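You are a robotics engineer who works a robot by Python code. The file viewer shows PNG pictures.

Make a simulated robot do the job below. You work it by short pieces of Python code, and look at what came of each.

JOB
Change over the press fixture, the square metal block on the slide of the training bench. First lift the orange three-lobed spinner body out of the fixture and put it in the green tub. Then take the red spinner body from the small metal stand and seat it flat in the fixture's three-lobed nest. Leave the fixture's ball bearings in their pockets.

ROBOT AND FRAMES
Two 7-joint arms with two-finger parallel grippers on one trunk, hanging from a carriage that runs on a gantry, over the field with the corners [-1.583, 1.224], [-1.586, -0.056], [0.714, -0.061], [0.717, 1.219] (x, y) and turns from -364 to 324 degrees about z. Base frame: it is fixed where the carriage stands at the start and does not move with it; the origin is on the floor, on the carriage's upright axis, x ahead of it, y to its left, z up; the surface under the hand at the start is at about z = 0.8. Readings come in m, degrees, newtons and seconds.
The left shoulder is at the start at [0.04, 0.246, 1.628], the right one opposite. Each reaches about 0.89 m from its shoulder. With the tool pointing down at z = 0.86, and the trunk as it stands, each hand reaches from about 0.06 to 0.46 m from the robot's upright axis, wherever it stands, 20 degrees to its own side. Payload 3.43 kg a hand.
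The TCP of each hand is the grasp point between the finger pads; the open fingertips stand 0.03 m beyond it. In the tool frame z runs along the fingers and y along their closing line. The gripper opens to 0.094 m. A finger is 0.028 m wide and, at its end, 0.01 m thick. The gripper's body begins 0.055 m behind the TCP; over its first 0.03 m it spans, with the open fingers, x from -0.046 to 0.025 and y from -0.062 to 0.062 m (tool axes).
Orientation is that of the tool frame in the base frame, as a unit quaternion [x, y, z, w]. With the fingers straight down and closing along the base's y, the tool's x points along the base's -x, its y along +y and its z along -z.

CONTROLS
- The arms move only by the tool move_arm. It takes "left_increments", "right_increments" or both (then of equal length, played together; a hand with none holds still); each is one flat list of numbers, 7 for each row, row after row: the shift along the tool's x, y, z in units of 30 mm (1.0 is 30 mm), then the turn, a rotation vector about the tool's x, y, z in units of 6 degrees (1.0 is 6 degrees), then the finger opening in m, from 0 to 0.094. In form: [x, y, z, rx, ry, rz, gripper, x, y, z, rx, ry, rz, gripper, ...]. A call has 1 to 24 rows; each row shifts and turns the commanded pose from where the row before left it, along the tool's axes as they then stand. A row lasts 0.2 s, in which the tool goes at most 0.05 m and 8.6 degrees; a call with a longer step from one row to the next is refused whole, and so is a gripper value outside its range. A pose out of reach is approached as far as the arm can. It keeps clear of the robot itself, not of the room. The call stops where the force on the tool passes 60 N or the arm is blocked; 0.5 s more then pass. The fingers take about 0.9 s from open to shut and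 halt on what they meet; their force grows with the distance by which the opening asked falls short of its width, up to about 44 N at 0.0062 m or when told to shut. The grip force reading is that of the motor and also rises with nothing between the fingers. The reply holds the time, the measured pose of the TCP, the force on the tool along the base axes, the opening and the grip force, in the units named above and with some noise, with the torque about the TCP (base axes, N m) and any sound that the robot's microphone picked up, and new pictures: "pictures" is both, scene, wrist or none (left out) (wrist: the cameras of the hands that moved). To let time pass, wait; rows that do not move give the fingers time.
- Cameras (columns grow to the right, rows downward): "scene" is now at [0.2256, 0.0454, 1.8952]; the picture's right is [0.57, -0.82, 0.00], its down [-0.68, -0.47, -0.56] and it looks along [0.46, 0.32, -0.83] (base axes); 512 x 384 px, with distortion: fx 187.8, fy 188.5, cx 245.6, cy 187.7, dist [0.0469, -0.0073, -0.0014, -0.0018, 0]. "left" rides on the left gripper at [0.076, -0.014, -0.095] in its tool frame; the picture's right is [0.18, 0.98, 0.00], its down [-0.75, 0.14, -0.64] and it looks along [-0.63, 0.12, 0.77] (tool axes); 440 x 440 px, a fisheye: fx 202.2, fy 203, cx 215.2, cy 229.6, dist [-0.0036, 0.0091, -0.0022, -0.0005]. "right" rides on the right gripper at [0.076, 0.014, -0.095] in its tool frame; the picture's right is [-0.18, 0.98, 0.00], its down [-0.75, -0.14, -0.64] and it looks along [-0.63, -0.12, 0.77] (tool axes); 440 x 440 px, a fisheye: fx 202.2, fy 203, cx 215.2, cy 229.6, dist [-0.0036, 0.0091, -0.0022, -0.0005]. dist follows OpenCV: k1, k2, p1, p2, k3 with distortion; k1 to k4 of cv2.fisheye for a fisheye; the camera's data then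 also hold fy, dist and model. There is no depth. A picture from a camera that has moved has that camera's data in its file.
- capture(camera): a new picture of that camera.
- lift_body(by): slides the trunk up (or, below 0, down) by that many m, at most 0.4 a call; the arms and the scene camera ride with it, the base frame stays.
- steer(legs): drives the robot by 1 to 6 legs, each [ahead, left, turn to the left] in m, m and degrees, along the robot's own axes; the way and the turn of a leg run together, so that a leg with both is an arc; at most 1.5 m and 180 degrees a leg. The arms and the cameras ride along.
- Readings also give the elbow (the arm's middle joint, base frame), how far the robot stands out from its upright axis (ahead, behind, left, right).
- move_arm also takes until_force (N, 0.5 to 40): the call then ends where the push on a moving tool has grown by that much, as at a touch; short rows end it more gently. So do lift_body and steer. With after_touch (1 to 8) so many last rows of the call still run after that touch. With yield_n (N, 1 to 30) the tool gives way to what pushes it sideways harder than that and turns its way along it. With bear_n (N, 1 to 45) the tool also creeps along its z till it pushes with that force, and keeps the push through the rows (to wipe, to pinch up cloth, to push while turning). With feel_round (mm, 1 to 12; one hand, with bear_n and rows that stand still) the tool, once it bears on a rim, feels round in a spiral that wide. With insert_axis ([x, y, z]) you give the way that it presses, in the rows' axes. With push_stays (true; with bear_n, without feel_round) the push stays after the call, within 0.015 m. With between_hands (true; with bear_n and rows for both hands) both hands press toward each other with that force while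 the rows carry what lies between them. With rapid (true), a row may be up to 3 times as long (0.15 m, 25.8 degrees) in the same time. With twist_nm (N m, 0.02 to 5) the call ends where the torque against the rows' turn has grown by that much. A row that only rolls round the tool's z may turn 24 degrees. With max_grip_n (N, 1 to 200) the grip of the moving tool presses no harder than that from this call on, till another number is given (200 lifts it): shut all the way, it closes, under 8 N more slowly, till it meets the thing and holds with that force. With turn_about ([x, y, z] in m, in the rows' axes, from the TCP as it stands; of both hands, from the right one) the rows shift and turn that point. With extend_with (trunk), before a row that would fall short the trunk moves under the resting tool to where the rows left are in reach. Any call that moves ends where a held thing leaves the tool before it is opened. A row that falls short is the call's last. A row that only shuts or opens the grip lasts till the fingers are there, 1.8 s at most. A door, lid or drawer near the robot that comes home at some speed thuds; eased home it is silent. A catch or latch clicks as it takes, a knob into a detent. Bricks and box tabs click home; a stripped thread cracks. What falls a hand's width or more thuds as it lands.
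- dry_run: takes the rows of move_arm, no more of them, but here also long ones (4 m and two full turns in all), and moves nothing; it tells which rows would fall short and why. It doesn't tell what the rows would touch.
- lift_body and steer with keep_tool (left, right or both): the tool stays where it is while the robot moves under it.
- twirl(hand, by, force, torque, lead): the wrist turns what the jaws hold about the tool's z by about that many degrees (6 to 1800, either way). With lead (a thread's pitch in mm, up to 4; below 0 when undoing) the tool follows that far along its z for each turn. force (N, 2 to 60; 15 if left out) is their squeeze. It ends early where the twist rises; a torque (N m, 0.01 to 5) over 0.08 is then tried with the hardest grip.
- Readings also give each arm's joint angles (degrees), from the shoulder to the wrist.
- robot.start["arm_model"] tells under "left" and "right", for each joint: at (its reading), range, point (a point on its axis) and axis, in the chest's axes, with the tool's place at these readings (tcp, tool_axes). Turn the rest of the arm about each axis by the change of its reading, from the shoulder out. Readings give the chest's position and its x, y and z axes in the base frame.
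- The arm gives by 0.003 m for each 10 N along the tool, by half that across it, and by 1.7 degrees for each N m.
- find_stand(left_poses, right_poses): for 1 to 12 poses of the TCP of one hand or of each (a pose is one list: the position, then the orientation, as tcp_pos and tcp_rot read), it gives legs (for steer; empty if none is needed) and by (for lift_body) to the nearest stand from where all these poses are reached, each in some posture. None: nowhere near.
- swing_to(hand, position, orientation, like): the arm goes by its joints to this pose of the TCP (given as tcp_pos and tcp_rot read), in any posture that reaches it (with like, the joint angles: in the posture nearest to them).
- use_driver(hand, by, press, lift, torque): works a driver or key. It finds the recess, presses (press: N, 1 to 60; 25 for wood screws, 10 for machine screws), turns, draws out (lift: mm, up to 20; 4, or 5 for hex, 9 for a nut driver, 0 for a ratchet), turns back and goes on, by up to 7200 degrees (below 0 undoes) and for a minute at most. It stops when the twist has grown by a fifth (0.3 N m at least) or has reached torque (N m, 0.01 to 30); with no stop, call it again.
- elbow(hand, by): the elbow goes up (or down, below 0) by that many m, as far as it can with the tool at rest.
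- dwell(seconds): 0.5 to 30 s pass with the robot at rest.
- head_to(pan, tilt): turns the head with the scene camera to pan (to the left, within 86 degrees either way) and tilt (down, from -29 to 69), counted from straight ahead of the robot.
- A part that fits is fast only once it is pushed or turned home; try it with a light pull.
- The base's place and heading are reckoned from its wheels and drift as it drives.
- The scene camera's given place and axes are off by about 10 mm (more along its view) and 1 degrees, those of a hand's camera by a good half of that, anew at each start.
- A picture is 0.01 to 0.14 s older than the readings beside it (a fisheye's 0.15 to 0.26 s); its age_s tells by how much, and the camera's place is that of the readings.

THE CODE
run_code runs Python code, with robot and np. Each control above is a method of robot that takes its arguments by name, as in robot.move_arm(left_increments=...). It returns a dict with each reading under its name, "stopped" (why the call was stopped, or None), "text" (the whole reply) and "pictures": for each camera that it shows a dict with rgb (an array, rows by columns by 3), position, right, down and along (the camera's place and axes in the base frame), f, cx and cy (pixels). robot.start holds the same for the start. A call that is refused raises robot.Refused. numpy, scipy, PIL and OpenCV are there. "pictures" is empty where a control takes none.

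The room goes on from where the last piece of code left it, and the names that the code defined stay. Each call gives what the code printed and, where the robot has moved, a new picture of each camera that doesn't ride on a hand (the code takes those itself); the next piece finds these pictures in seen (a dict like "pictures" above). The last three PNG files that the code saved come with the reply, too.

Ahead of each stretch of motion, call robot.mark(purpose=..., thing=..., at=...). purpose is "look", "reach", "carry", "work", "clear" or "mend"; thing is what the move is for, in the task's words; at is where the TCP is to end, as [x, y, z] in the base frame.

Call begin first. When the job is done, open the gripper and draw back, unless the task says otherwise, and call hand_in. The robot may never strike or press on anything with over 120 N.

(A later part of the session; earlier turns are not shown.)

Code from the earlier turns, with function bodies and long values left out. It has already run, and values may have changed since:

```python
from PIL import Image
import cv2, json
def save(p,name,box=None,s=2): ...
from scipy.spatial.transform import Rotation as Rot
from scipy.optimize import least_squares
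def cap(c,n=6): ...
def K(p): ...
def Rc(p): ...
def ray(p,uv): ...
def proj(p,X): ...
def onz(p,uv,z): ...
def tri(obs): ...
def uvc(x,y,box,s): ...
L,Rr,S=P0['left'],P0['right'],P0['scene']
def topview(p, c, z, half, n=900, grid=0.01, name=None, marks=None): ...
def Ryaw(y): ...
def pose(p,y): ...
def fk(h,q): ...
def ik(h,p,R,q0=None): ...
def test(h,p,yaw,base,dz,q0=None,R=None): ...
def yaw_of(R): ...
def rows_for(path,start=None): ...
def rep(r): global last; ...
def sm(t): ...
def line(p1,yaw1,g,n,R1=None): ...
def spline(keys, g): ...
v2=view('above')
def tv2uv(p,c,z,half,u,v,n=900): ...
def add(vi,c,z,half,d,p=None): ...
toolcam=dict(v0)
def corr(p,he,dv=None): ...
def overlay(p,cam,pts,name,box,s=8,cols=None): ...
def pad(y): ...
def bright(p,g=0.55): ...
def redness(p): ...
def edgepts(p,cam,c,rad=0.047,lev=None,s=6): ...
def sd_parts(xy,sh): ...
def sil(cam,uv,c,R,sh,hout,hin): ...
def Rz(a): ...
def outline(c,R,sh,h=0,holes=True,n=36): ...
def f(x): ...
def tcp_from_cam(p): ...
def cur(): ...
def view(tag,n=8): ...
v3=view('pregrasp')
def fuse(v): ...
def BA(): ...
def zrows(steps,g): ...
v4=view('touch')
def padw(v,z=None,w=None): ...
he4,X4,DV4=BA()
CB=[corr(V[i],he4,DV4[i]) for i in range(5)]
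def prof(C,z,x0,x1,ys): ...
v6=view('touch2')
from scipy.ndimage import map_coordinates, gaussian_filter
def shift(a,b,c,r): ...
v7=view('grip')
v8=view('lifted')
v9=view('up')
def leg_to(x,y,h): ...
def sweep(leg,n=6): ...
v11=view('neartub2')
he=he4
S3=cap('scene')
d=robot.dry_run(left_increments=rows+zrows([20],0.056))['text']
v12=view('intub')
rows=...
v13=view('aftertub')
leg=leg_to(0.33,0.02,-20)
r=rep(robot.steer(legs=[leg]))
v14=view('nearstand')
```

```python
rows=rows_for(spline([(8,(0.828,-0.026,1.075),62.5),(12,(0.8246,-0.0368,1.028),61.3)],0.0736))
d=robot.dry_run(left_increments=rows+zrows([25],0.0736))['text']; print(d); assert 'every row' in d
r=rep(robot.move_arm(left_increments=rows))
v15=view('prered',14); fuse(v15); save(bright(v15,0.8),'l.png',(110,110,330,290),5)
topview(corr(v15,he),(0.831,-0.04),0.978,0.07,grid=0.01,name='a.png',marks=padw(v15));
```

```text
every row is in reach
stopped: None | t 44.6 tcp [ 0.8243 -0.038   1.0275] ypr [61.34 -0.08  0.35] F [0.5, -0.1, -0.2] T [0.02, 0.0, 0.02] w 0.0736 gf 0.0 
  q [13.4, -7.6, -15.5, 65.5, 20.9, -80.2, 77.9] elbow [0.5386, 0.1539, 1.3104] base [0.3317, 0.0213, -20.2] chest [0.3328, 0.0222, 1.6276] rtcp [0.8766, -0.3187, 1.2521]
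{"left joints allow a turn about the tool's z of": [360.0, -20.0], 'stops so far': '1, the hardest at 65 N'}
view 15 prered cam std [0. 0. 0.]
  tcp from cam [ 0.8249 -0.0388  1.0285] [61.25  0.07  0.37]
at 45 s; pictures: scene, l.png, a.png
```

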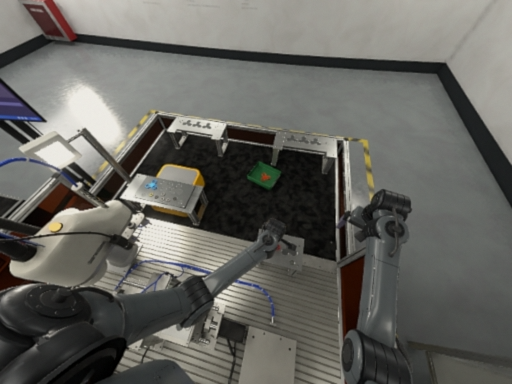

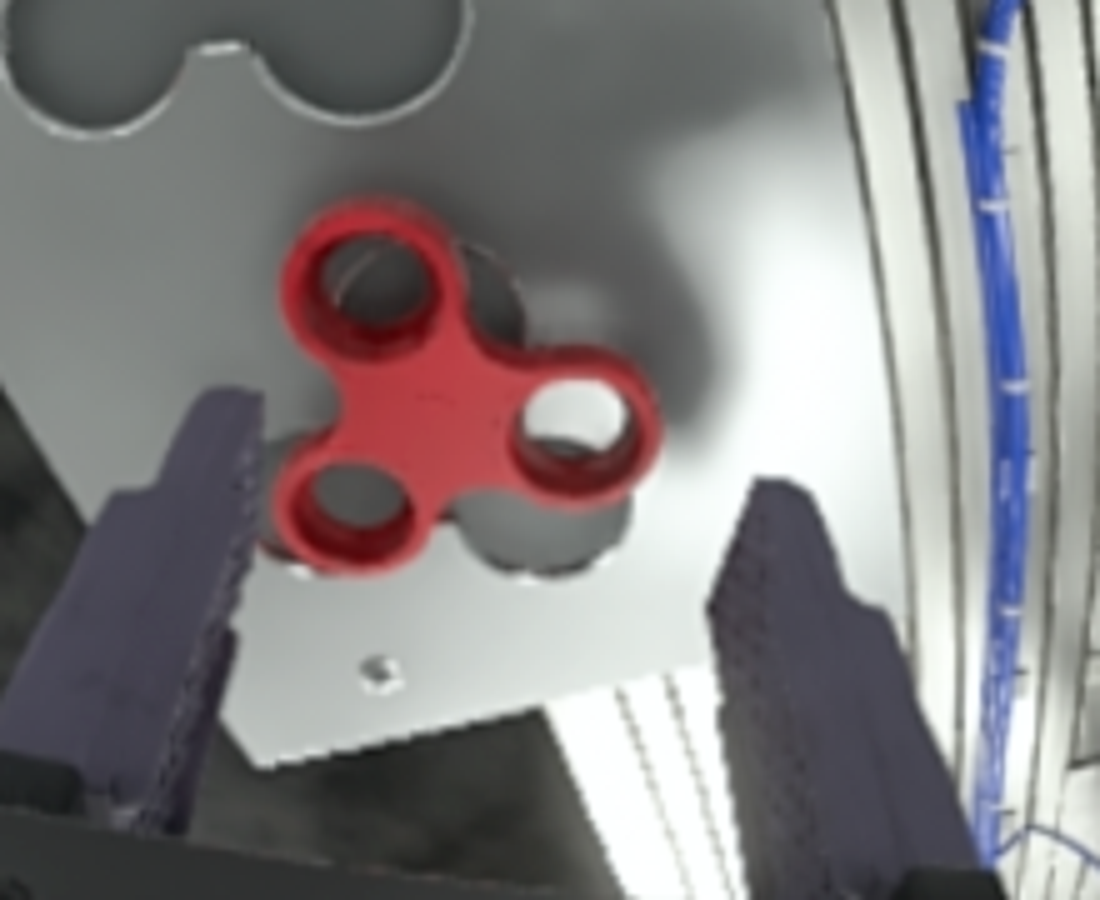

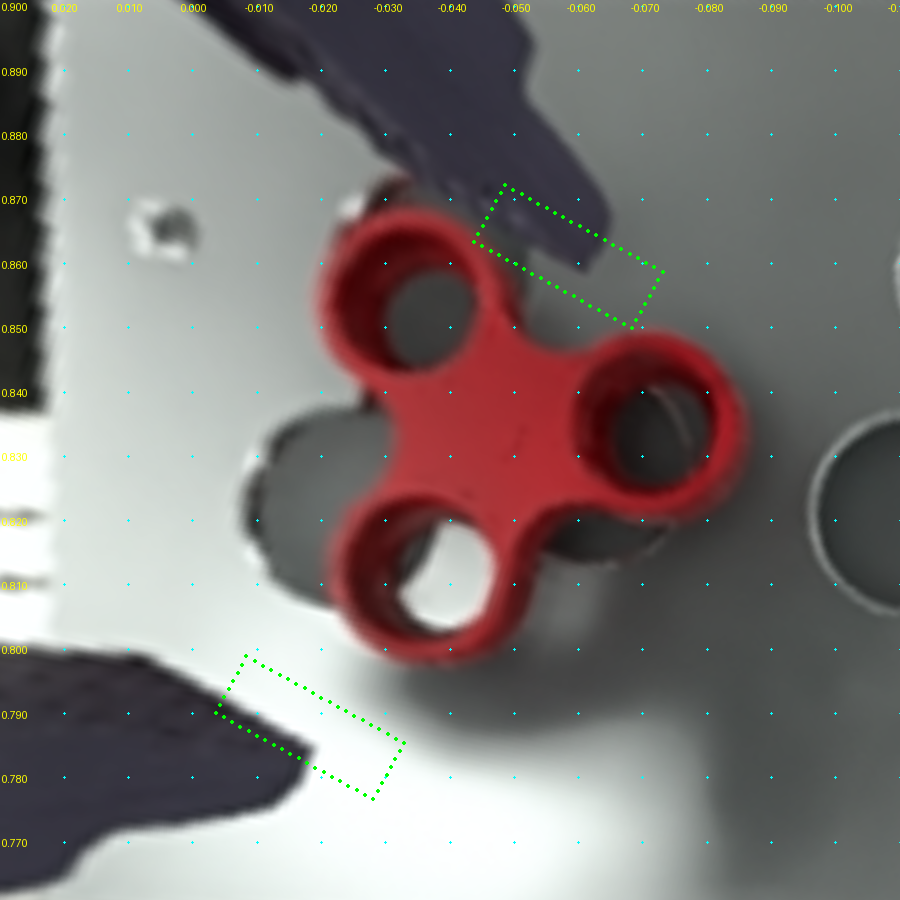

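```python
T=corr(toolcam,he)
FL=Rot.from_quat([0,1,0,0])
# hand frame H: tool frame turned so that z is up (x=-tool x, y=tool y), origin at the TCP
HC=dict(T); HC.update(position=FL.apply(T['position']),right=FL.apply(T['right']),down=FL.apply(T['down']),along=FL.apply(T['along']))
def samp(img,uv): return map_coordinates(img,[uv[:,1],uv[:,0]],order=3)
def hole_edges(v,cam,c,R,Lr,Rh):
    Y=v['rgb'].astype(float)@[.299,.587,.114]; out=[]; ids=[]
    rs=Rh+np.linspace(-0.0016,0.0016,33)
    for k in range(3):
        ck=Rz(120*k).apply([Lr,0,0]); A=np.radians(np.arange(0,360,8))
        P_=ck+np.stack([np.outer(np.cos(A),rs),np.outer(np.sin(A),rs),np.zeros((len(A),len(rs)))],-1)
        uv=proj(cam,R.apply(P_.reshape(-1,3))+c); g=np.abs(np.gradient(samp(Y,uv).reshape(len(A),-1),axis=1)); uv=uv.reshape(len(A),-1,2)
        for j in range(len(A)):
            i=g[j].argmax()
            if 1<i<31 and g[j,i]>1.0: out.append(uv[j,i]); ids.append(k)
    return np.array(out),np.array(ids)
def hole_res(cam,uv,ids,c,R,Lr,Rh):
    d=R.inv().apply(ray(cam,uv)); o=R.inv().apply(cam['position']-c); q=(o+d*(-o[2]/d[:,2])[:,None])[:,:2]
    a=np.radians(120*ids); return np.linalg.norm(q-Lr*np.c_[np.cos(a),np.sin(a)],axis=1)-Rh
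def Rof(x): return Rot.from_rotvec(np.radians([x[5],x[6],0]))*Rz(x[3]) if len(x)>5 else Rz(x[3])
def fit_holes(v,x0,Lr=0.024,cam=None,tilt=False):
    cam=cam or HC; x=np.r_[x0[:4],10.8,[0,0] if tilt else []]
    for it in range(5):
        uv,ids=hole_edges(v,cam,x[:3]/1000,Rof(x),Lr,x[4]/1000)
        s=least_squares(lambda x:hole_res(cam,uv,ids,x[:3]/1000,Rof(x),Lr,x[4]/1000)*1000,x,loss='cauchy',f_scale=0.25); x=s.x
    print(v['tag'],np.round(x,2),len(uv),'mad %.2f'%np.median(np.abs(s.fun))); return x
def sil2(cam,uv,c,R,sh,H,hp):
    Lr,Ro,Rh,Rn,Rb,h1=sh
    d=R.inv().apply(ray(cam,uv)); o=R.inv().apply(cam['position']-c)
    at=lambda h:(o+d*((-h-o[2])/d[:,2])[:,None])[:,:2]
    so=np.min([sd_parts(at(h),sh[:4])[0] for h in np.linspace(0.0005,hp-0.0005,5)],0)
    si=np.min([sd_parts(at(0),sh[:4])[1]]+[sd_parts(at(h),sh[:4])[1]+Rb-Rh for h in (h1,H)],0)
    return np.maximum(so,si)
SH2=np.array([24,14.6,10.2,10,8.3,5])/1000; HH=0.007
def fit_sil(v,x0,hp,cam=None):
    cam=cam or HC; x=np.array(x0[:4],float)
    for it in range(2):
        e=edgepts(v,cam,x[:3]/1000,0.05)
        s=least_squares(lambda x:sil2(cam,e,x[:3]/1000,Rz(x[3]),SH2,HH,hp)*1000,x,loss='soft_l1',f_scale=0.3); x=s.x
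    print('   sil',np.round(x,2),'mad %.2f'%np.median(np.abs(s.fun))); return x
FH={}
for v,x0,hp in ((v2,(7,0,-112,92),0.004),(v3,(0,-7.6,-43,90),0.004),(v4,(0,-7.6,-28,90),0.004),(v6,(0,-7.6,-28,90),0.004),(v7,(0,-7.6,-28,90),0.004),(v8,(0,-7.6,-28,90),0.007),(v11,(0,-7.6,-28,90),0.007),(v12,(0,-7.6,-28,90),0.007),(v14,(-141,-14,-131,77),0.007),(v15,(-3,-11,-47,90),0.007)):
    x=fit_sil(v,x0,hp); FH[v['tag']]=x=fit_holes(v,x)
    p,R=tcp_from_cam(v); print('      world',p+(R*FL).apply(x[:3]/1000),yaw_of(R)[0]+x[3])
SHt=np.array([0.024,0.0142,0.0108,0.010])
for v,nm in ((v11,'a.png'),(v15,'b.png')):
    x=FH[v['tag']]; overlay(bright(v,0.8),HC,[outline(x[:3]/1000,Rz(x[3]),SHt)],nm,(150,140,270,255))
```

```text
sil [   6.82   -1.9  -110.4    91.67] mad 0.29
above [   7.12   -2.03 -110.59   91.27   11.39] 112 mad 0.20
      world [0.4661 0.2601 0.973 ] 183.7107737278583
   sil [ -1.43  -7.5  -40.77  89.85] mad 0.27
pregrasp [ -0.57  -7.69 -41.48  89.87  11.3 ] 115 mad 0.21
      world [0.4658 0.2632 0.9725] 183.8766593424068
   sil [ -1.2   -7.88 -26.12  90.02] mad 0.36
touch [ -1.49  -7.8  -24.85  89.64  11.36] 112 mad 0.21
      world [0.4668 0.2608 0.9748] 183.66263047538672
   sil [ -1.97  -8.05 -25.86  89.97] mad 0.41
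touch2 [ -1.71  -8.02 -25.54  89.7   11.47] 113 mad 0.21
      world [0.4663 0.2623 0.9747] 183.63675561865924
   sil [ -2.16  -7.05 -26.01  91.54] mad 0.43
grip [ -1.08  -7.13 -26.67  91.16  11.39] 121 mad 0.21
      world [0.4666 0.2628 0.9737] 185.08567936393013
   sil [ -1.76  -7.23 -26.32  91.27] mad 0.45
lifted [ -1.05  -7.11 -26.44  90.98  11.3 ] 103 mad 0.20
      world [0.4654 0.2624 0.9957] 185.0121795655822
   sil [ -3.31  -7.28 -23.77  91.19] mad 0.57
neartub2 [ -1.    -7.14 -26.7   91.42  11.27] 123 mad 0.19
      world [ 1.2607 -0.0841  0.9149] 145.22800968188972
   sil [ -2.67  -7.16 -24.2   91.44] mad 0.51
intub [ -0.39  -7.01 -27.47  91.31  11.29] 131 mad 0.19
      world [1.3664 0.0775 0.8077] 152.2218675228265
   sil [-141.35  -12.36 -130.72   76.67] mad 0.48
nearstand [-142.17  -12.19 -136.19   77.03   10.82] 130 mad 0.27
      world [ 0.8311 -0.041   0.9758] 150.95322165805618
   sil [ -3.11 -12.51 -49.29  91.8 ] mad 0.36
prered [ -2.87 -12.34 -48.88  91.64  11.33] 123 mad 0.11
      world [ 0.8337 -0.0467  0.979 ] 152.8843529190794
at 45 s; pictures: a.png, b.png
```

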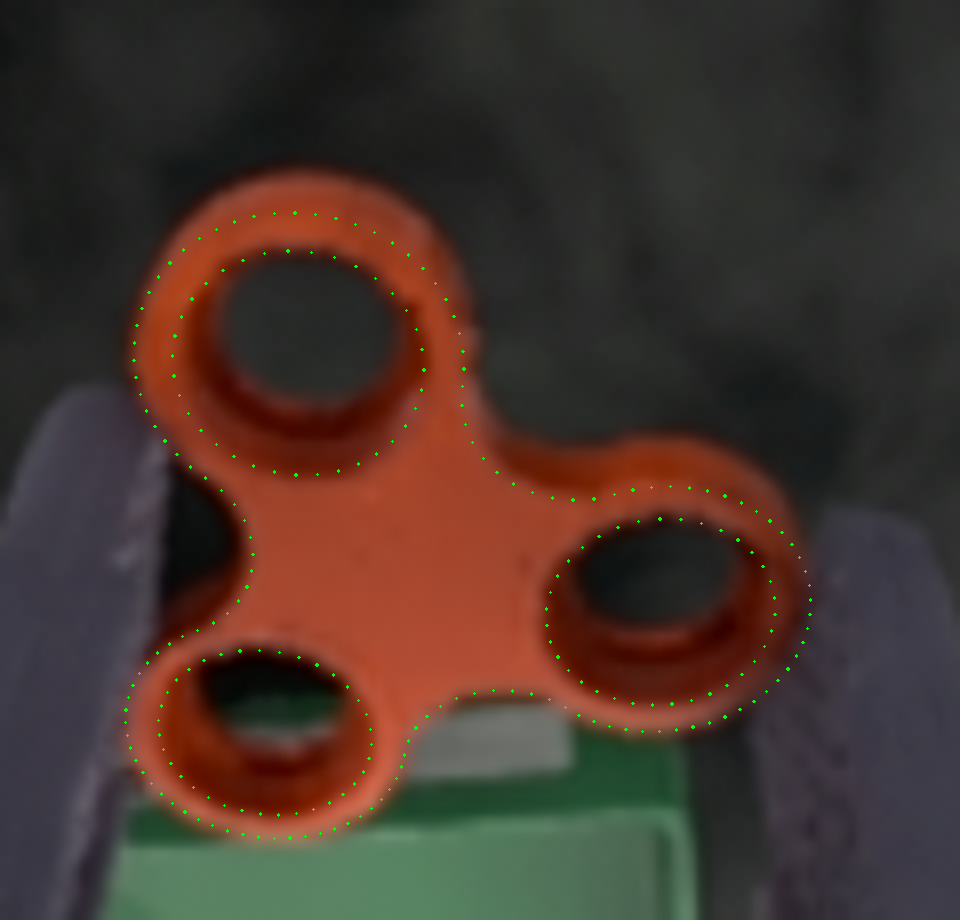

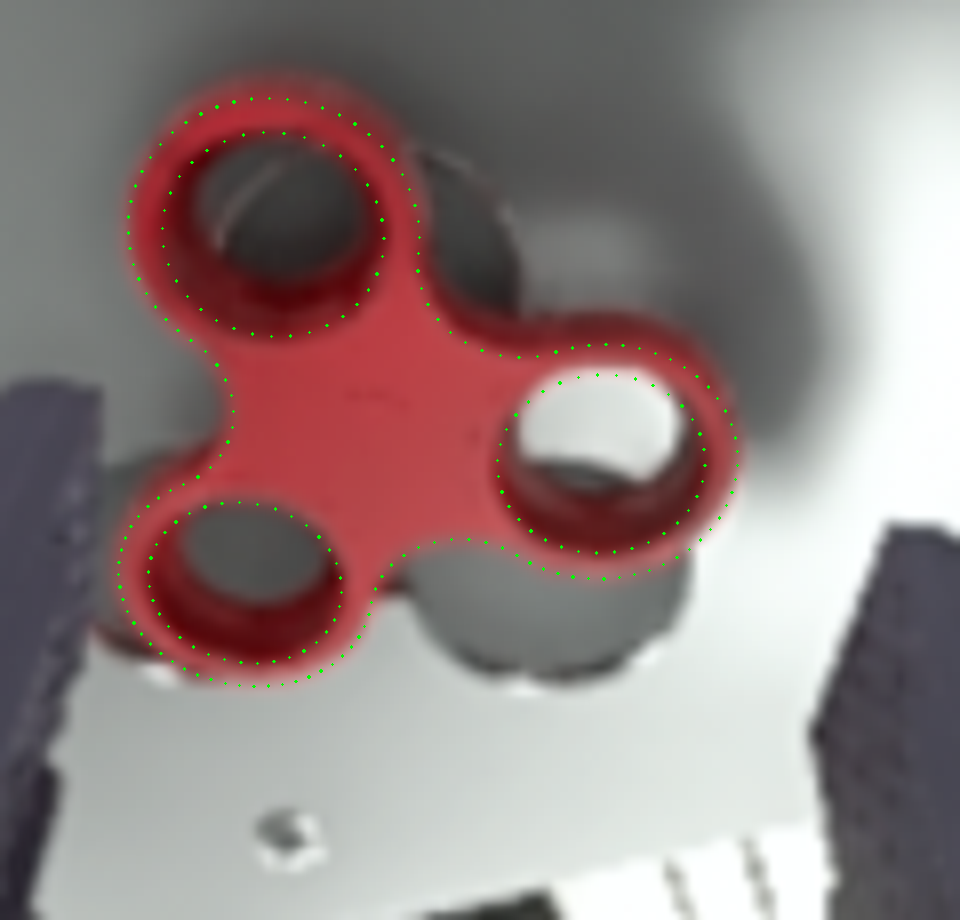

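```python
for v in (v3,v11,v14,v15): fit_holes(v,FH[v['tag']],tilt=True)
p,R=cur(); cw=p+(R*FL).apply(FH['prered'][:3]/1000); yw=yaw_of(R)[0]+0.7
pt=cw-Rz(yw).apply(np.array([-1.0,-7.2,-26.5])/1000); print(pt,yw)
r=rep(robot.move_arm(left_increments=rows_for(spline([(3,(pt[0],pt[1],pt[2]+0.011),yw),(7,pt,yw)],0.0736)),until_force=5))
v16=view('atred',14); fuse(v16)
x=fit_sil(v16,(-1,-7,-27,91),0.007); FH['atred']=x=fit_holes(v16,x)
xg=FH['neartub2']
overlay(bright(v16,0.8),HC,[outline(xg[:3]/1000,Rz(xg[3]),SHt)],'a.png',(140,140,280,255))
```

```text
pregrasp [  0.16  -7.56 -42.67  89.43  11.32  -1.24  -1.96] 117 mad 0.20
neartub2 [  0.    -6.99 -28.18  91.03  11.24  -0.64  -1.17] 126 mad 0.19
nearstand [-142.2   -12.24 -136.5    77.03   10.88   -2.08    2.91] 131 mad 0.28
prered [ -3.06 -12.32 -48.52  91.55  11.32  -0.17   0.44] 123 mad 0.12
[ 0.8277 -0.0422  1.0053] 61.991896532347994
stopped: None | t 46.4 tcp [ 0.8286 -0.0427  1.0064] ypr [61.75  0.02 -0.26] F [0.5, -0.1, -0.1] T [0.0, -0.02, 0.02] w 0.0736 gf 0.2 
  q [15.0, -8.9, -13.5, 59.6, 19.8, -75.3, 78.3] elbow [0.5438, 0.1411, 1.3136] base [0.3317, 0.0213, -20.2] chest [0.3328, 0.0222, 1.6276] rtcp [0.8766, -0.3187, 1.2521]
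{"left joints allow a turn about the tool's z of": [360.0, -10.0], 'stops so far': '1, the hardest at 65 N'}
view 16 atred cam std [0. 0. 0.]
  tcp from cam [ 0.8265 -0.0425  1.0059] [61.81  0.   -0.12]
   sil [ -1.16  -7.43 -28.54  91.06] mad 0.45
atred [ -0.41  -7.27 -28.62  91.11  11.37] 121 mad 0.18
at 46 s; pictures: scene, a.png
```

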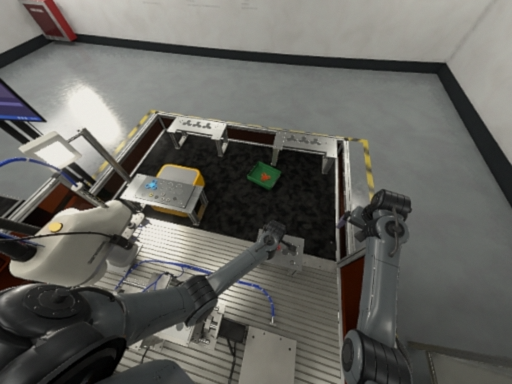

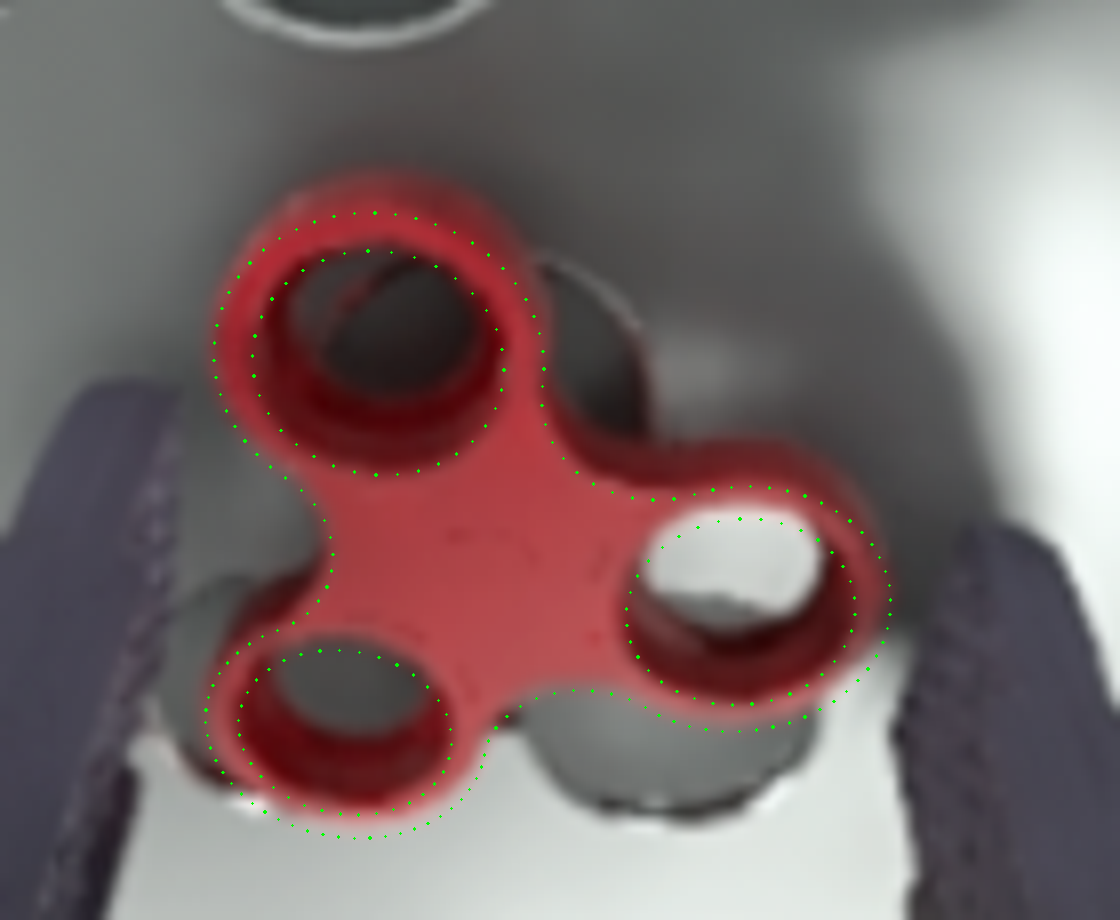

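```python
r=rep(robot.move_arm(left_increments=zrows([1,1],0.0736),until_force=4))
r=rep(robot.move_arm(left_increments=zrows([0,0],0.056),max_grip_n=20))
v17=view('redgrip',14); fuse(v17); x=fit_sil(v17,(-1,-7,-27,91),0.007); FH['redgrip']=fit_holes(v17,x)
assert 0.059<r['left_gripper_width']<0.064 and r['left_grip_force']>15
robot.mark(purpose='carry',thing='red spinner body',at=[0.459,0.263,1.0])
r=rep(robot.move_arm(left_increments=zrows([-2,-5,-8,-10,-8,-4],0.056)))
v18=view('redup',14); fuse(v18); x=fit_sil(v18,(-1,-7,-27,91),0.007); FH['redup']=fit_holes(v18,x); fit_holes(v18,x,tilt=True)
overlay(bright(v18,0.8),HC,[outline(xg[:3]/1000,Rz(xg[3]),SHt)],'a.png',(140,140,280,255))
```

```text
stopped: None | t 47.3 tcp [ 0.8299 -0.0436  1.0053] ypr [61.85  0.06 -0.1 ] F [-1.5, -1.8, 0.9] T [-0.01, 0.07, 0.09] w 0.0736 gf 0.4 
  q [15.3, -9.1, -13.3, 58.9, 19.7, -75.0, 78.3] elbow [0.5441, 0.1435, 1.3127] base [0.3317, 0.0212, -20.2] chest [0.3327, 0.022, 1.6276] rtcp [0.8766, -0.3189, 1.2521]
{"left joints allow a turn about the tool's z of": [360.0, -10.0], 'stops so far': '1, the hardest at 65 N'}
stopped: None | t 48.7 tcp [ 0.8293 -0.0414  1.0057] ypr [62.01 -0.06  0.1 ] F [-0.8, 0.1, 2.2] T [0.05, 0.13, -0.04] w 0.0615 gf 16.9 
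  q [15.2, -9.1, -13.4, 59.0, 19.9, -75.1, 78.3] elbow [0.5416, 0.1399, 1.3121] base [0.3317, 0.0213, -20.2] chest [0.3328, 0.0222, 1.6276] rtcp [0.8767, -0.3186, 1.2521]
{'left_mean force': [-0.98, 0.14, 2.82], 'right_mean force': [0.02, -0.15, 0.11], "left joints allow a turn about the tool's z of": [360.0, -10.0], 'stops so far': '1, the hardest at 65 N'}
view 17 redgrip cam std [0. 0. 0.]
  tcp from cam [ 0.8265 -0.042   1.0055] [61.94 -0.04  0.07]
   sil [ -1.36  -7.07 -26.05  91.27] mad 0.44
redgrip [  0.2   -7.05 -27.23  91.16  11.31] 118 mad 0.21
stopped: None | t 50.4 tcp [ 0.8271 -0.0425  1.0402] ypr [62.01 -0.14 -0.22] F [-1.2, -0.3, -0.4] T [0.0, 0.0, -0.01] w 0.0615 gf 17.1 
  q [13.4, -7.4, -16.7, 67.7, 22.8, -81.8, 77.7] elbow [0.5351, 0.1512, 1.3078] base [0.3317, 0.0213, -20.2] chest [0.3328, 0.0222, 1.6276] rtcp [0.8766, -0.3186, 1.2521]
{"left joints allow a turn about the tool's z of": [360.0, -30.0], 'stops so far': '1, the hardest at 65 N'}
view 18 redup cam std [0. 0. 0.]
  tcp from cam [ 0.8264 -0.0412  1.0422] [61.97 -0.06 -0.15]
   sil [ -0.38  -7.12 -27.26  91.44] mad 0.36
redup [  1.08  -6.9  -28.84  91.1   11.35] 102 mad 0.21
redup [  1.46  -6.86 -29.37  91.01  11.32   0.32  -0.58] 104 mad 0.23
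at 50 s; pictures: scene, a.png
```

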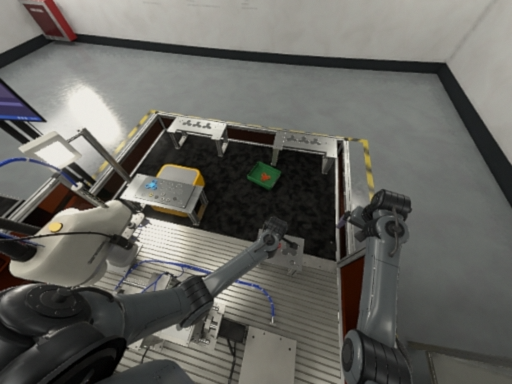

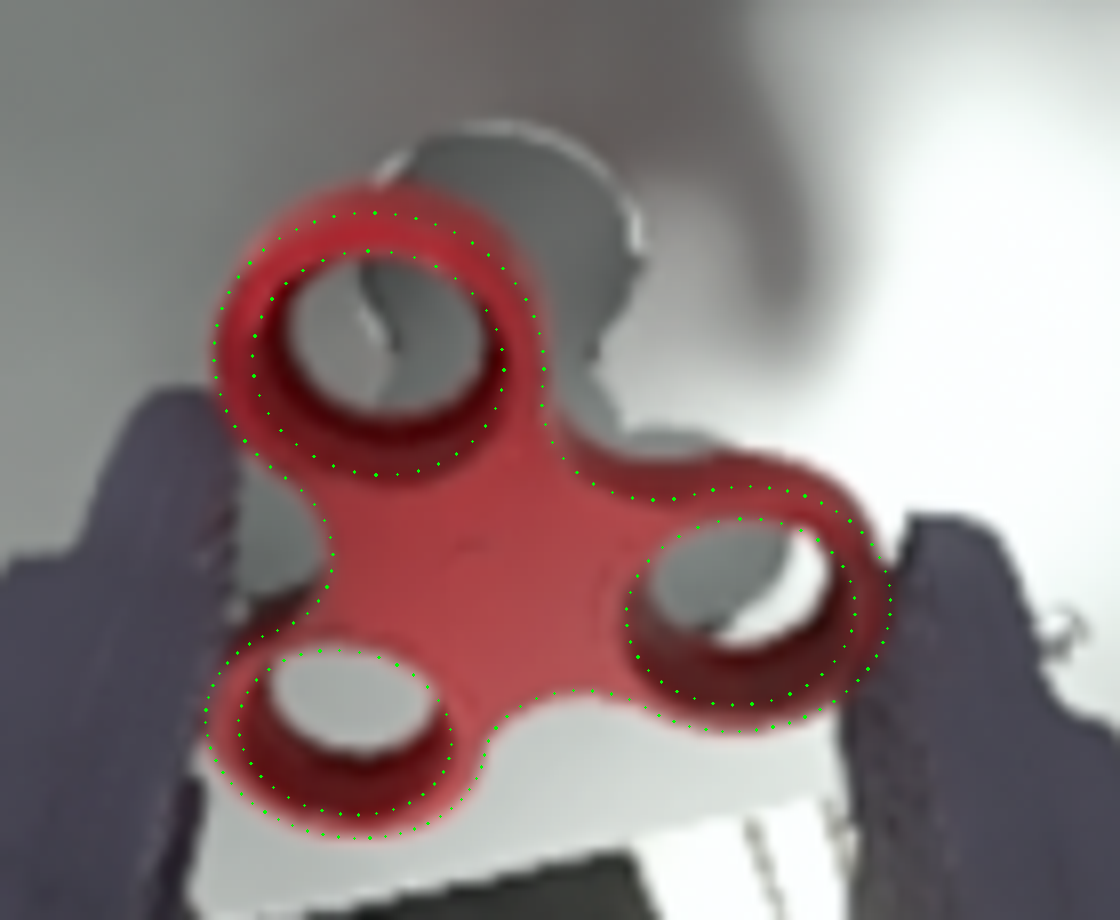

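```python
print('slip',shift(v17,v18,uvc(470,545,(140,140),8),9))
leg=leg_to(0.0,0.012,11); print(leg); sweep(leg)
r=rep(robot.steer(legs=[leg]))
v19=view('nearfix',14); fuse(v19); x=fit_sil(v19,(-1,-7,-27,91),0.007); FH['nearfix']=fit_holes(v19,x)
print('slip',shift(v18,v19,uvc(470,545,(140,140),8),9))
save(v19,'l.png')
topview(corr(v19,he),(0.47,0.255),0.965,0.09,grid=0.01,name='b.png');
```

```text
slip [ 0.02 -0.01]
[-0.33399706334800994, -0.03631909916839028, 31.2]
[0.332 0.021] [array([ 0.83, -0.04,  1.04]), array([0.54, 0.15, 1.31]), array([ 0.88, -0.32,  1.25])]
[0.266 0.034] [array([0.77, 0.02, 1.04]), array([0.45, 0.19, 1.31]), array([ 0.84, -0.24,  1.25])]
[0.199 0.039] [array([0.7 , 0.08, 1.04]), array([0.37, 0.21, 1.31]), array([ 0.8 , -0.17,  1.25])]
[0.132 0.038] [array([0.62, 0.14, 1.04]), array([0.28, 0.23, 1.31]), array([ 0.76, -0.11,  1.25])]
[0.065 0.028] [array([0.54, 0.18, 1.04]), array([0.19, 0.23, 1.31]), array([ 0.7 , -0.05,  1.25])]
[0.    0.012] [array([0.46, 0.21, 1.04]), array([0.11, 0.23, 1.31]), array([0.64, 0.  , 1.25])]
stopped: None | t 52.8 tcp [0.4589 0.2138 1.0409] ypr [92.92 -0.08 -0.08] F [-0.1, 0.1, 0.5] T [0.03, -0.02, -0.04] w 0.0615 gf 16.7 
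  q [13.4, -7.4, -16.7, 67.7, 22.8, -81.9, 77.7] elbow [0.1104, 0.2331, 1.3078] base [0.0042, 0.0119, 11.0] chest [0.001, 0.0138, 1.6271] rtcp [0.6432, 0.0016, 1.2502]
{'stops so far': '1, the hardest at 65 N'}
view 19 nearfix cam std [0. 0. 0.]
  tcp from cam [0.4575 0.2128 1.0418] [92.9  -0.05 -0.18]
   sil [ -0.51  -7.03 -26.62  91.2 ] mad 0.41
nearfix [  0.27  -7.26 -27.57  91.24  11.36] 100 mad 0.21
slip [ 2.49 14.05]
at 53 s; pictures: scene, l.png, b.png
```

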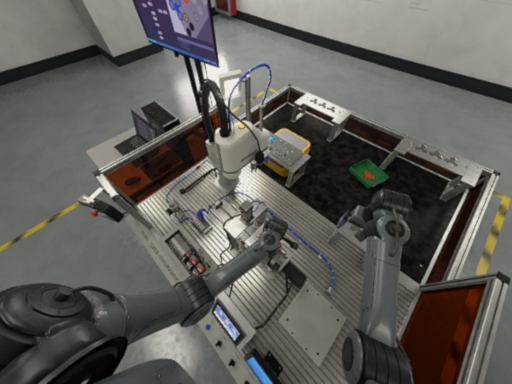

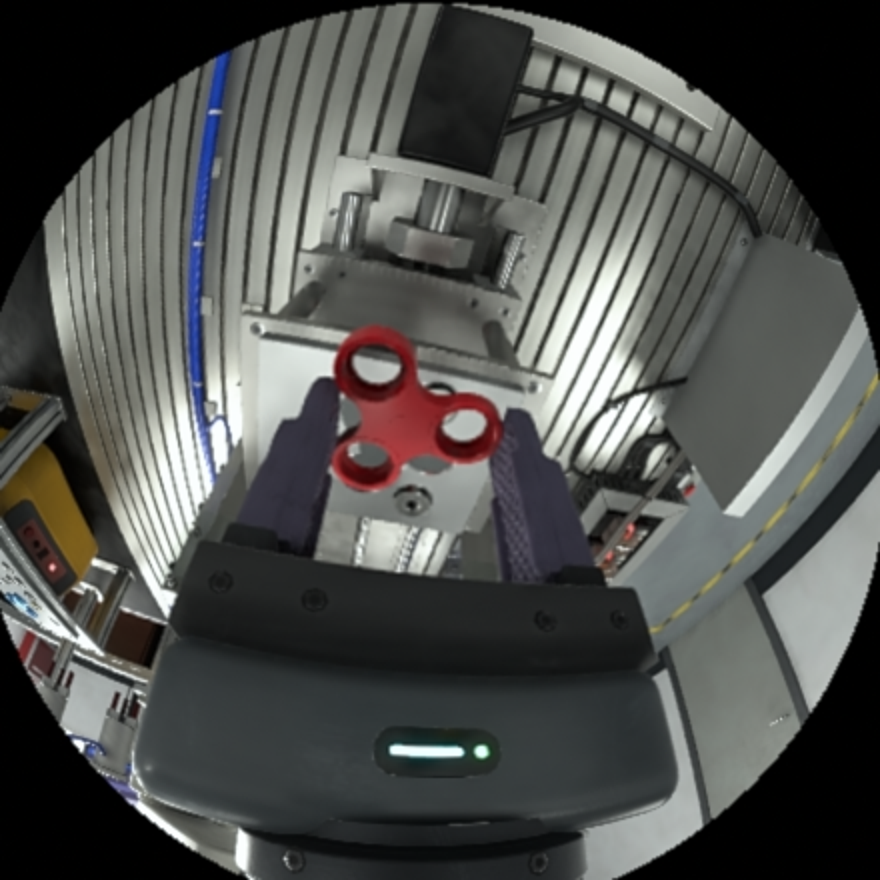

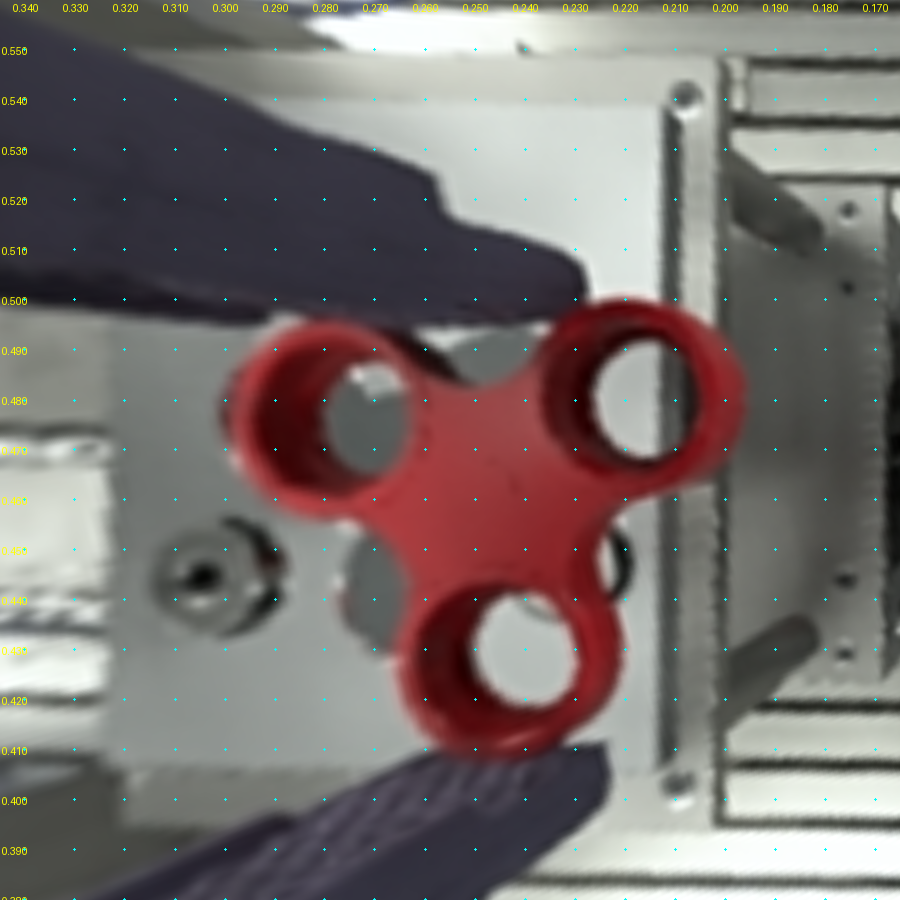

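```python
def pnp(v,obs,srot=0.004):
    ks=list(obs); Xs=np.array([X4[k] for k in ks]); uv=np.array([obs[k] for k in ks])
    s=least_squares(lambda d:np.r_[((proj(corr(v,he,d),Xs)-uv)/0.35).ravel(),d[:3]/srot,d[3:]/0.005],np.zeros(6),x_scale=0.001)
    print(v['tag'],'rot',np.degrees(s.x[:3]).round(2),'t',(s.x[3:]*1000).round(1),'rms px %.2f'%(np.std(s.fun[:-6])*0.35)); return corr(v,he,s.x)
def tvo(v,c,z,half,d): 
    C=corr(v,he); return {k:tv2uv(C,c,z,half,*uv) for k,uv in d.items()}
M19=pnp(v19,tvo(v19,(0.47,0.255),0.965,0.09,dict(s1=(686,98),s2=(678,788),bp=(203,577),h1=(846,580),h2=(845,654),h3=(848,287),h4=(849,210))))
M8=pnp(v8,{k:uvc(*q,(110,110),5) for k,q in dict(s1=(72,36),s2=(906,242),bf=(169,401),bp=(523,609),bm=(622,276),h1=(698,54),h2=(787,86)).items()})
o=tvo(v9,(0.47,0.265),0.965,0.08,dict(s1=(762,12),s2=(754,792),bm=(638,558),h1=(862,487),h2=(861,579),h3=(864,119),h4=(865,22)))
M9=pnp(v9,o)
ims=[topview(C,(0.467,0.262),0.965,0.06,n=600,grid=0.01) for C in (M8,M9,M19,CB[1])]
def nest_pts(cx,cy,yaw,L_=0.0243,R_=0.015):
    t=np.linspace(0,2*np.pi,40); return np.vstack([np.c_[cx+L_*np.cos(a)+R_*np.cos(t),cy+L_*np.sin(a)+R_*np.sin(t)] for a in np.radians(yaw+np.array([0,120,240]))])
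def tile(ims,c,half,pts,name):
    out=[]
    for a in ims:
        a=a.copy(); n=a.shape[0]
        for x,y in pts[:,:2]: cv2.circle(a,(int((c[1]-y+half)/2/half*n),int((c[0]-x+half)/2/half*n)),1,(0,255,0),-1)
        out.append(a)
    Image.fromarray(np.vstack([np.hstack(out[i:i+2]) for i in range(0,len(out),2)])).save(name)
tile(ims,(0.467,0.262),0.06,nest_pts(0.4664,0.2624,184),'a.png')
```

```text
nearfix rot [-0.4   0.13  0.32] t [ 1.8 -0.1 -0.1] rms px 0.47
lifted rot [ 0.05 -0.03 -0.07] t [ 0.3 -1.3 -0.1] rms px 0.16
up rot [-0.04 -0.18  0.06] t [-4.7 -0.8  0.3] rms px 0.30
at 53 s; pictures: a.png
```

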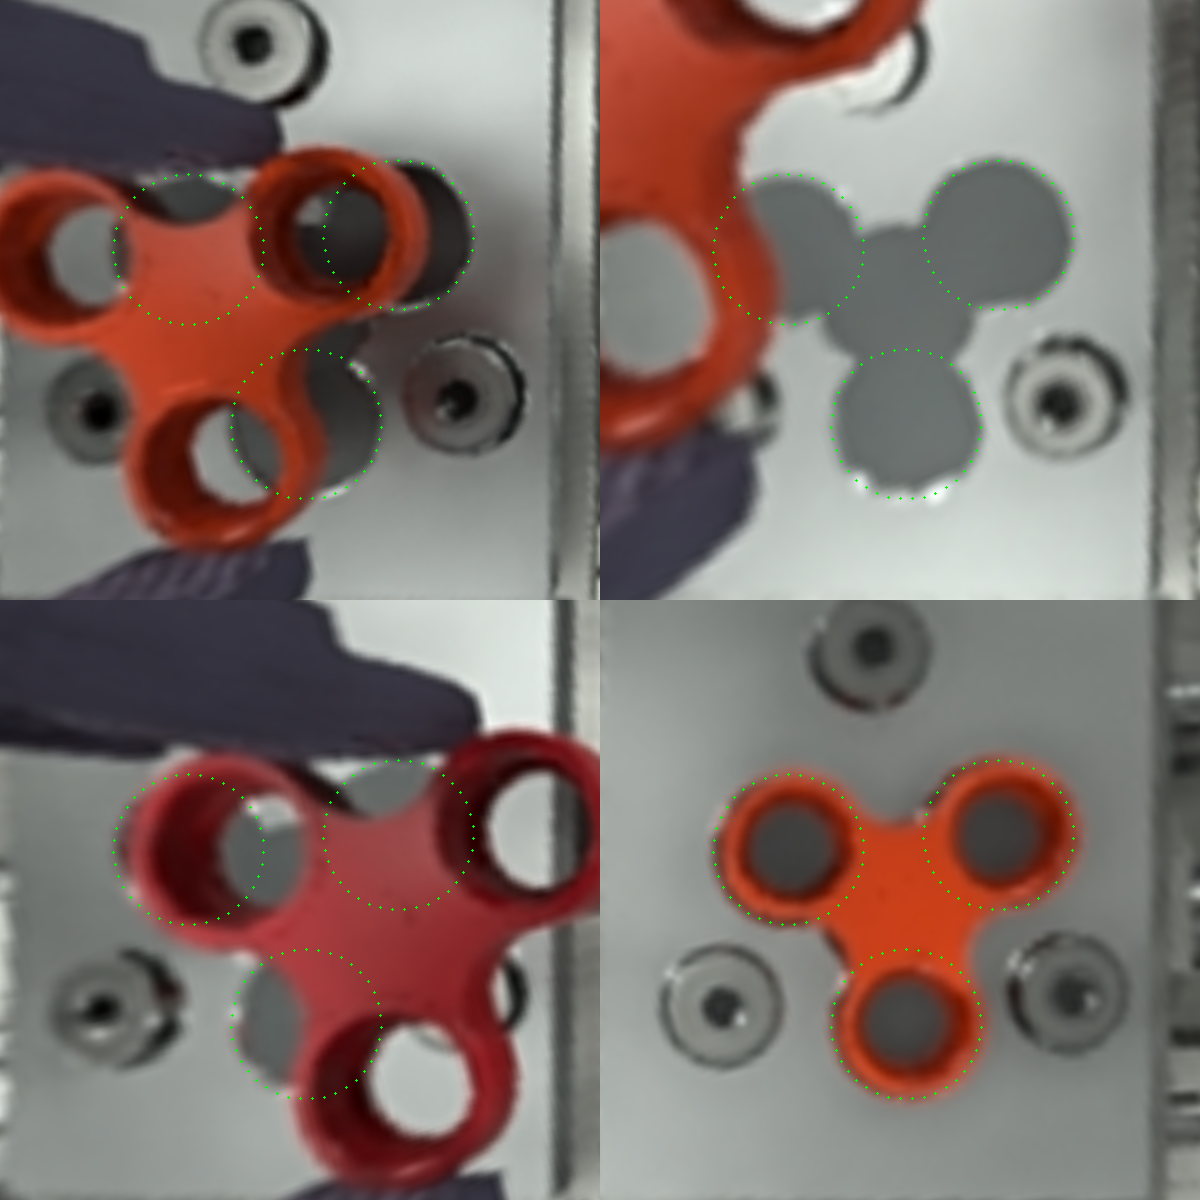

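```python
def hand_in_map(M):
    RH=Rot.from_matrix(Rc(M)@Rc(HC).T); return M['position']-RH.apply(HC['position']),RH
for nm,M in (('v3',CB[3]),('v4',CB[4]),('v8',M8),('v19',M19)):
    p,RH=hand_in_map(M); print(nm,p,RH.as_euler('ZYX',degrees=True))
pm,RH=hand_in_map(M19); p,R=cur()
tgt=np.array([0.4595,0.2624,1.009]); pt=p+(tgt-pm); yw=yaw_of(R)[0]+93.1-RH.as_euler('ZYX',degrees=True)[0]; print(pt,yw)
r=rep(robot.move_arm(left_increments=rows_for(spline([(6,(pt[0],pt[1]-0.002,1.022),yw),(10,pt,yw)],0.056))))
v20=view('hover',14); fuse(v20); x=fit_sil(v20,(-1,-7,-27,91),0.007); FH['hover']=fit_holes(v20,x)
save(v20,'l.png',(100,110,330,290),5)
```

```text
v3 [0.4589 0.2619 1.014 ] [94.0308  0.1057 -0.0197]
v4 [0.4587 0.2616 0.9994] [94.1224  0.0248  0.0411]
v8 [0.4586 0.2617 1.022 ] [93.9626 -0.1959 -0.2544]
v19 [0.4593 0.2124 1.0407] [93.2189  0.3381 -0.0288]
[0.4588 0.2635 1.0094] 92.7911693322839
stopped: None | t 55.1 tcp [0.4585 0.2626 1.01  ] ypr [92.92 -0.08 -0.08] F [-0.5, -0.2, -0.4] T [0.01, 0.01, -0.01] w 0.0615 gf 16.9 
  q [14.9, -6.7, -8.4, 61.4, 18.5, -76.2, 74.1] elbow [0.1138, 0.2391, 1.3088] base [0.0037, 0.0118, 11.0] chest [0.0005, 0.0137, 1.6271] rtcp [0.6427, 0.0016, 1.2502]
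{"left joints allow a turn about the tool's z of": [360.0, -30.0], 'stops so far': '1, the hardest at 65 N'}
view 20 hover cam std [0. 0. 0.]
  tcp from cam [0.4568 0.2631 1.0088] [92.75  0.02 -0.25]
   sil [ -1.69  -7.15 -25.62  91.51] mad 0.46
hover [ -0.14  -7.24 -26.92  91.17  11.26] 108 mad 0.20
at 55 s; pictures: scene, l.png
```

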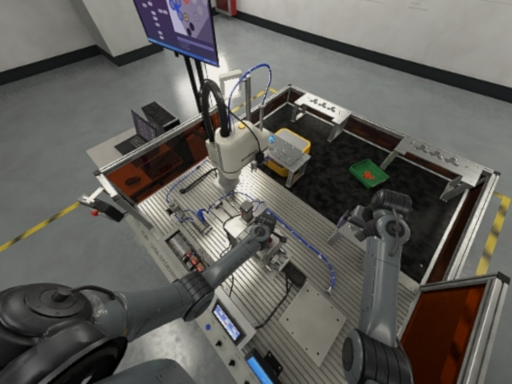

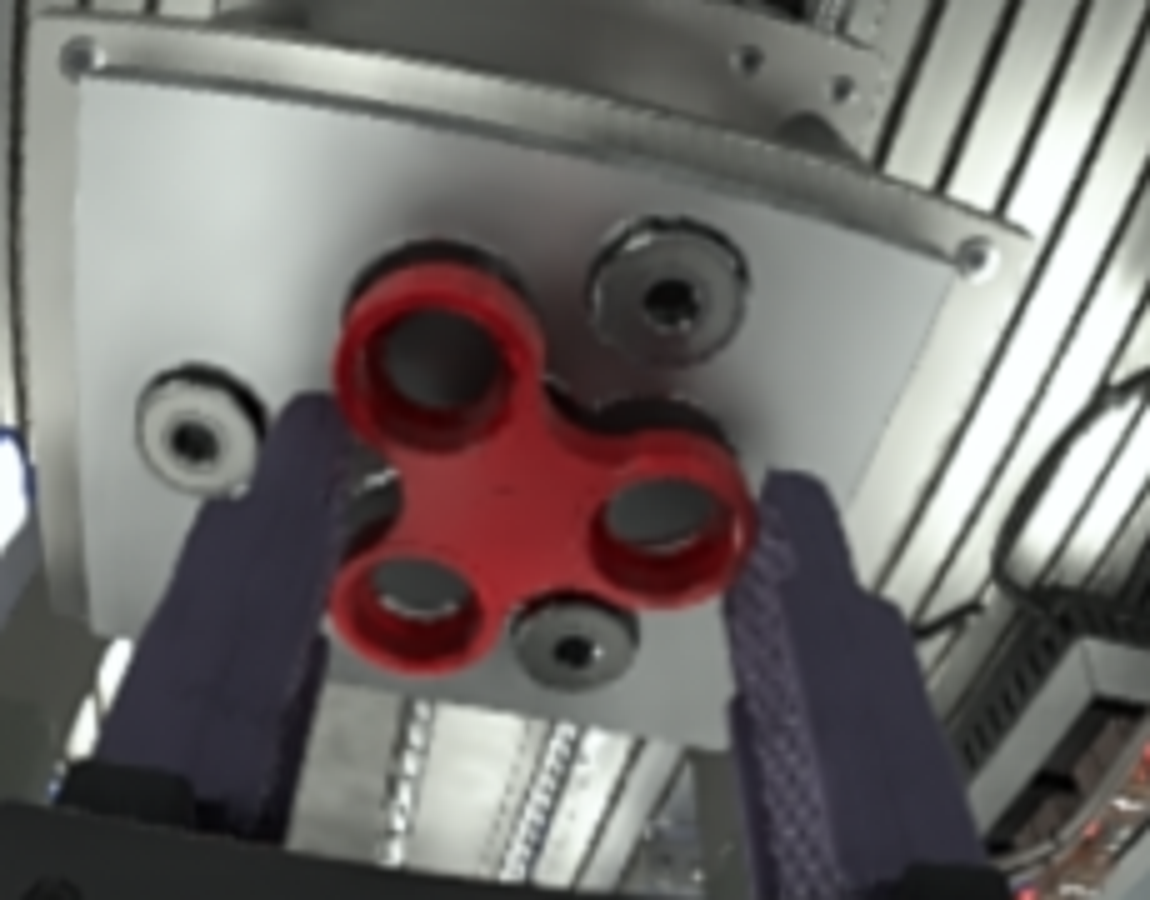

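```python
M20=pnp(v20,{k:uvc(*q,(100,110),5) for k,q in dict(s1=(82,57),s2=(975,257),bf=(193,440),bp=(575,651),bm=(671,300),h1=(746,60),h2=(841,88)).items()})
pm,RH=hand_in_map(M20); print(pm,RH.as_euler('ZYX',degrees=True))
# photometric check against the reference views, patch by patch
def match(ref,C,X0,r=0.008,step=0.0005):
    t=np.arange(-r,r+1e-9,step); xx,yy=np.meshgrid(t,t); m=xx**2+yy**2<=r*r; P_=np.c_[xx[m],yy[m],0*xx[m]]+X0
    A=gaussian_filter(ref['rgb'].astype(float).mean(2),0.6); B=gaussian_filter(C['rgb'].astype(float).mean(2),0.6)
    a=samp(A,proj(ref,P_)); uv=proj(C,P_)
    s=least_squares(lambda x:samp(B,uv+x[:2])*x[2]+x[3]-a,[0.01,0.01,1,0],loss='soft_l1',f_scale=4)
    return proj(C,X0)[0]+s.x[:2]
RAD=dict(s1=0.006,s2=0.006,bf=0.007,bp=0.007,bm=0.012,h1=0.006,h2=0.006)
def relocate(v,C,ref): return pnp(v,{k:match(ref,C,X4[k],r) for k,r in RAD.items()})
for ref in (CB[3],CB[4],M8):
    M=relocate(v20,M20,ref); pm,RH=hand_in_map(M); e=RH.as_euler('ZYX',degrees=True); print('  ',pm,e,'red',pm+RH.apply(FH['hover'][:3]/1000),e[0]+FH['hover'][3])
for v,k in ((v3,'pregrasp'),(v4,'touch'),(v6,'touch2'),(v7,'grip')):
    M=relocate(v,CB[3] if v is v3 else dict(CB[4],rgb=v['rgb']),CB[4]); pm,RH=hand_in_map(M); e=RH.as_euler('ZYX',degrees=True); print('  ',pm,e,'orange',pm+RH.apply(FH[k][:3]/1000),e[0]+FH[k][3])
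```

```text
hover rot [-0.16  0.11  0.07] t [ 0.6 -0.1  0.6] rms px 0.26
[0.458  0.2625 1.0098] [92.8195  0.1731 -0.1396]
hover rot [-0.11 -0.03  0.13] t [ 0.2 -0.3  0.1] rms px 0.22
   [0.4577 0.2623 1.0094] [92.8859  0.1367 -0.2753] red [0.465  0.2625 0.9825] 184.05294821531294
hover rot [-0.01 -0.01  0.21] t [ 0.3 -0.5  0. ] rms px 0.22
   [0.4577 0.2623 1.0094] [92.9646  0.0302 -0.2601] red [0.465  0.2625 0.9825] 184.1316253911617
hover rot [ 0.11 -0.01  0.15] t [ 0.3 -1.   0.4] rms px 0.29
   [0.4578 0.262  1.0099] [92.901  -0.0863 -0.2676] red [0.4651 0.2623 0.9831] 184.06805556256887
pregrasp rot [0.06 0.03 0.1 ] t [ 1.  -1.4 -0.1] rms px 0.13
   [0.459  0.2619 1.014 ] [94.1016 -0.0131  0.0432] orange [0.4667 0.2619 0.9726] 183.97186926058737
touch rot [-0.04 -0.04  0.09] t [-0.2 -0.1 -0.2] rms px 0.02
   [0.4587 0.2616 0.9994] [94.1084  0.0093  0.0452] orange [0.4666 0.2606 0.9746] 183.74785199772128
touch2 rot [-0.01 -0.06  0.26] t [ 0.3 -1.2 -0.7] rms px 0.21
   [0.4582 0.2621 0.9995] [94.193  -0.0244 -0.027 ] orange [0.4663 0.261  0.974 ] 183.89301441441444
grip rot [-0.08  0.04  0.24] t [-0.5 -0.9 -0.6] rms px 0.15
   [0.4583 0.2622 0.9996] [94.1611 -0.1382 -0.343 ] orange [0.4657 0.2617 0.973 ] 185.32098740123854
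at 55 s; pictures: none, as the robot has not moved
```

```python
def wrows(ds,g):
    R=cur()[1]; return [float(v) for d in ds for v in list(R.inv().apply(np.array(d,float))/30)+[0,0,0,g]]
r=rep(robot.move_arm(left_increments=wrows([(0.8,-0.2,-1.5),(0.7,-0.1,-1.5),(0,0,-1.5)]+[(0,0,-0.9)]*10,0.056),until_force=4))
v21=view('seat',14); fuse(v21); x=fit_sil(v21,(-1,-7,-27,91),0.004); FH['seat']=fit_holes(v21,x)
M21=relocate(v21,corr(v21,he),CB[4]); M21=relocate(v21,M21,CB[4]); pm,RH=hand_in_map(M21); e=RH.as_euler('ZYX',degrees=True); print('  ',pm,e,'red',pm+RH.apply(FH['seat'][:3]/1000),e[0]+FH['seat'][3])
save(bright(v21,0.7),'l.png',(110,110,330,290),5)
```

```text
stopped: stopped in row 12 (left hand): the force on the tool changed by as much as was asked; the commanded pose now lies on the row's line, as far along as the tool got | t 58.0 tcp [0.4607 0.2628 1.0005] ypr [92.92  0.   -0.16] F [-0.2, -0.1, 0.9] T [-0.01, 0.06, 0.03] w 0.0615 gf 17.1 
  q [15.9, -7.2, -7.6, 58.5, 18.0, -74.3, 74.2] elbow [0.1235, 0.24, 1.3127] base [0.0037, 0.0118, 11.0] chest [0.0005, 0.0137, 1.627] rtcp [0.6428, 0.0016, 1.2502]
{"left joints allow a turn about the tool's z of": [360.0, -20.0], 'stops so far': '1, the hardest at 65 N', 'stopped in row 12 (left hand)': "the force on the tool changed by as much as was asked; the commanded pose now lies on the row's line, as far along as the tool got"}
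view 21 seat cam std [0. 0. 0.]
  tcp from cam [0.4596 0.2622 1.0017] [92.9  -0.05 -0.28]
   sil [ -1.93  -6.92 -25.61  91.22] mad 0.38
seat [ -0.4   -7.32 -26.53  90.9   11.15] 104 mad 0.20
seat rot [0.   0.01 0.1 ] t [-0.2 -0.9 -1.5] rms px 0.09
seat rot [0.   0.01 0.1 ] t [-0.3 -0.9 -1.5] rms px 0.09
   [0.4597 0.2615 0.9996] [93.002  -0.0507 -0.2702] red [0.4672 0.2615 0.9731] 183.9027829076425
at 58 s; pictures: scene, l.png
```

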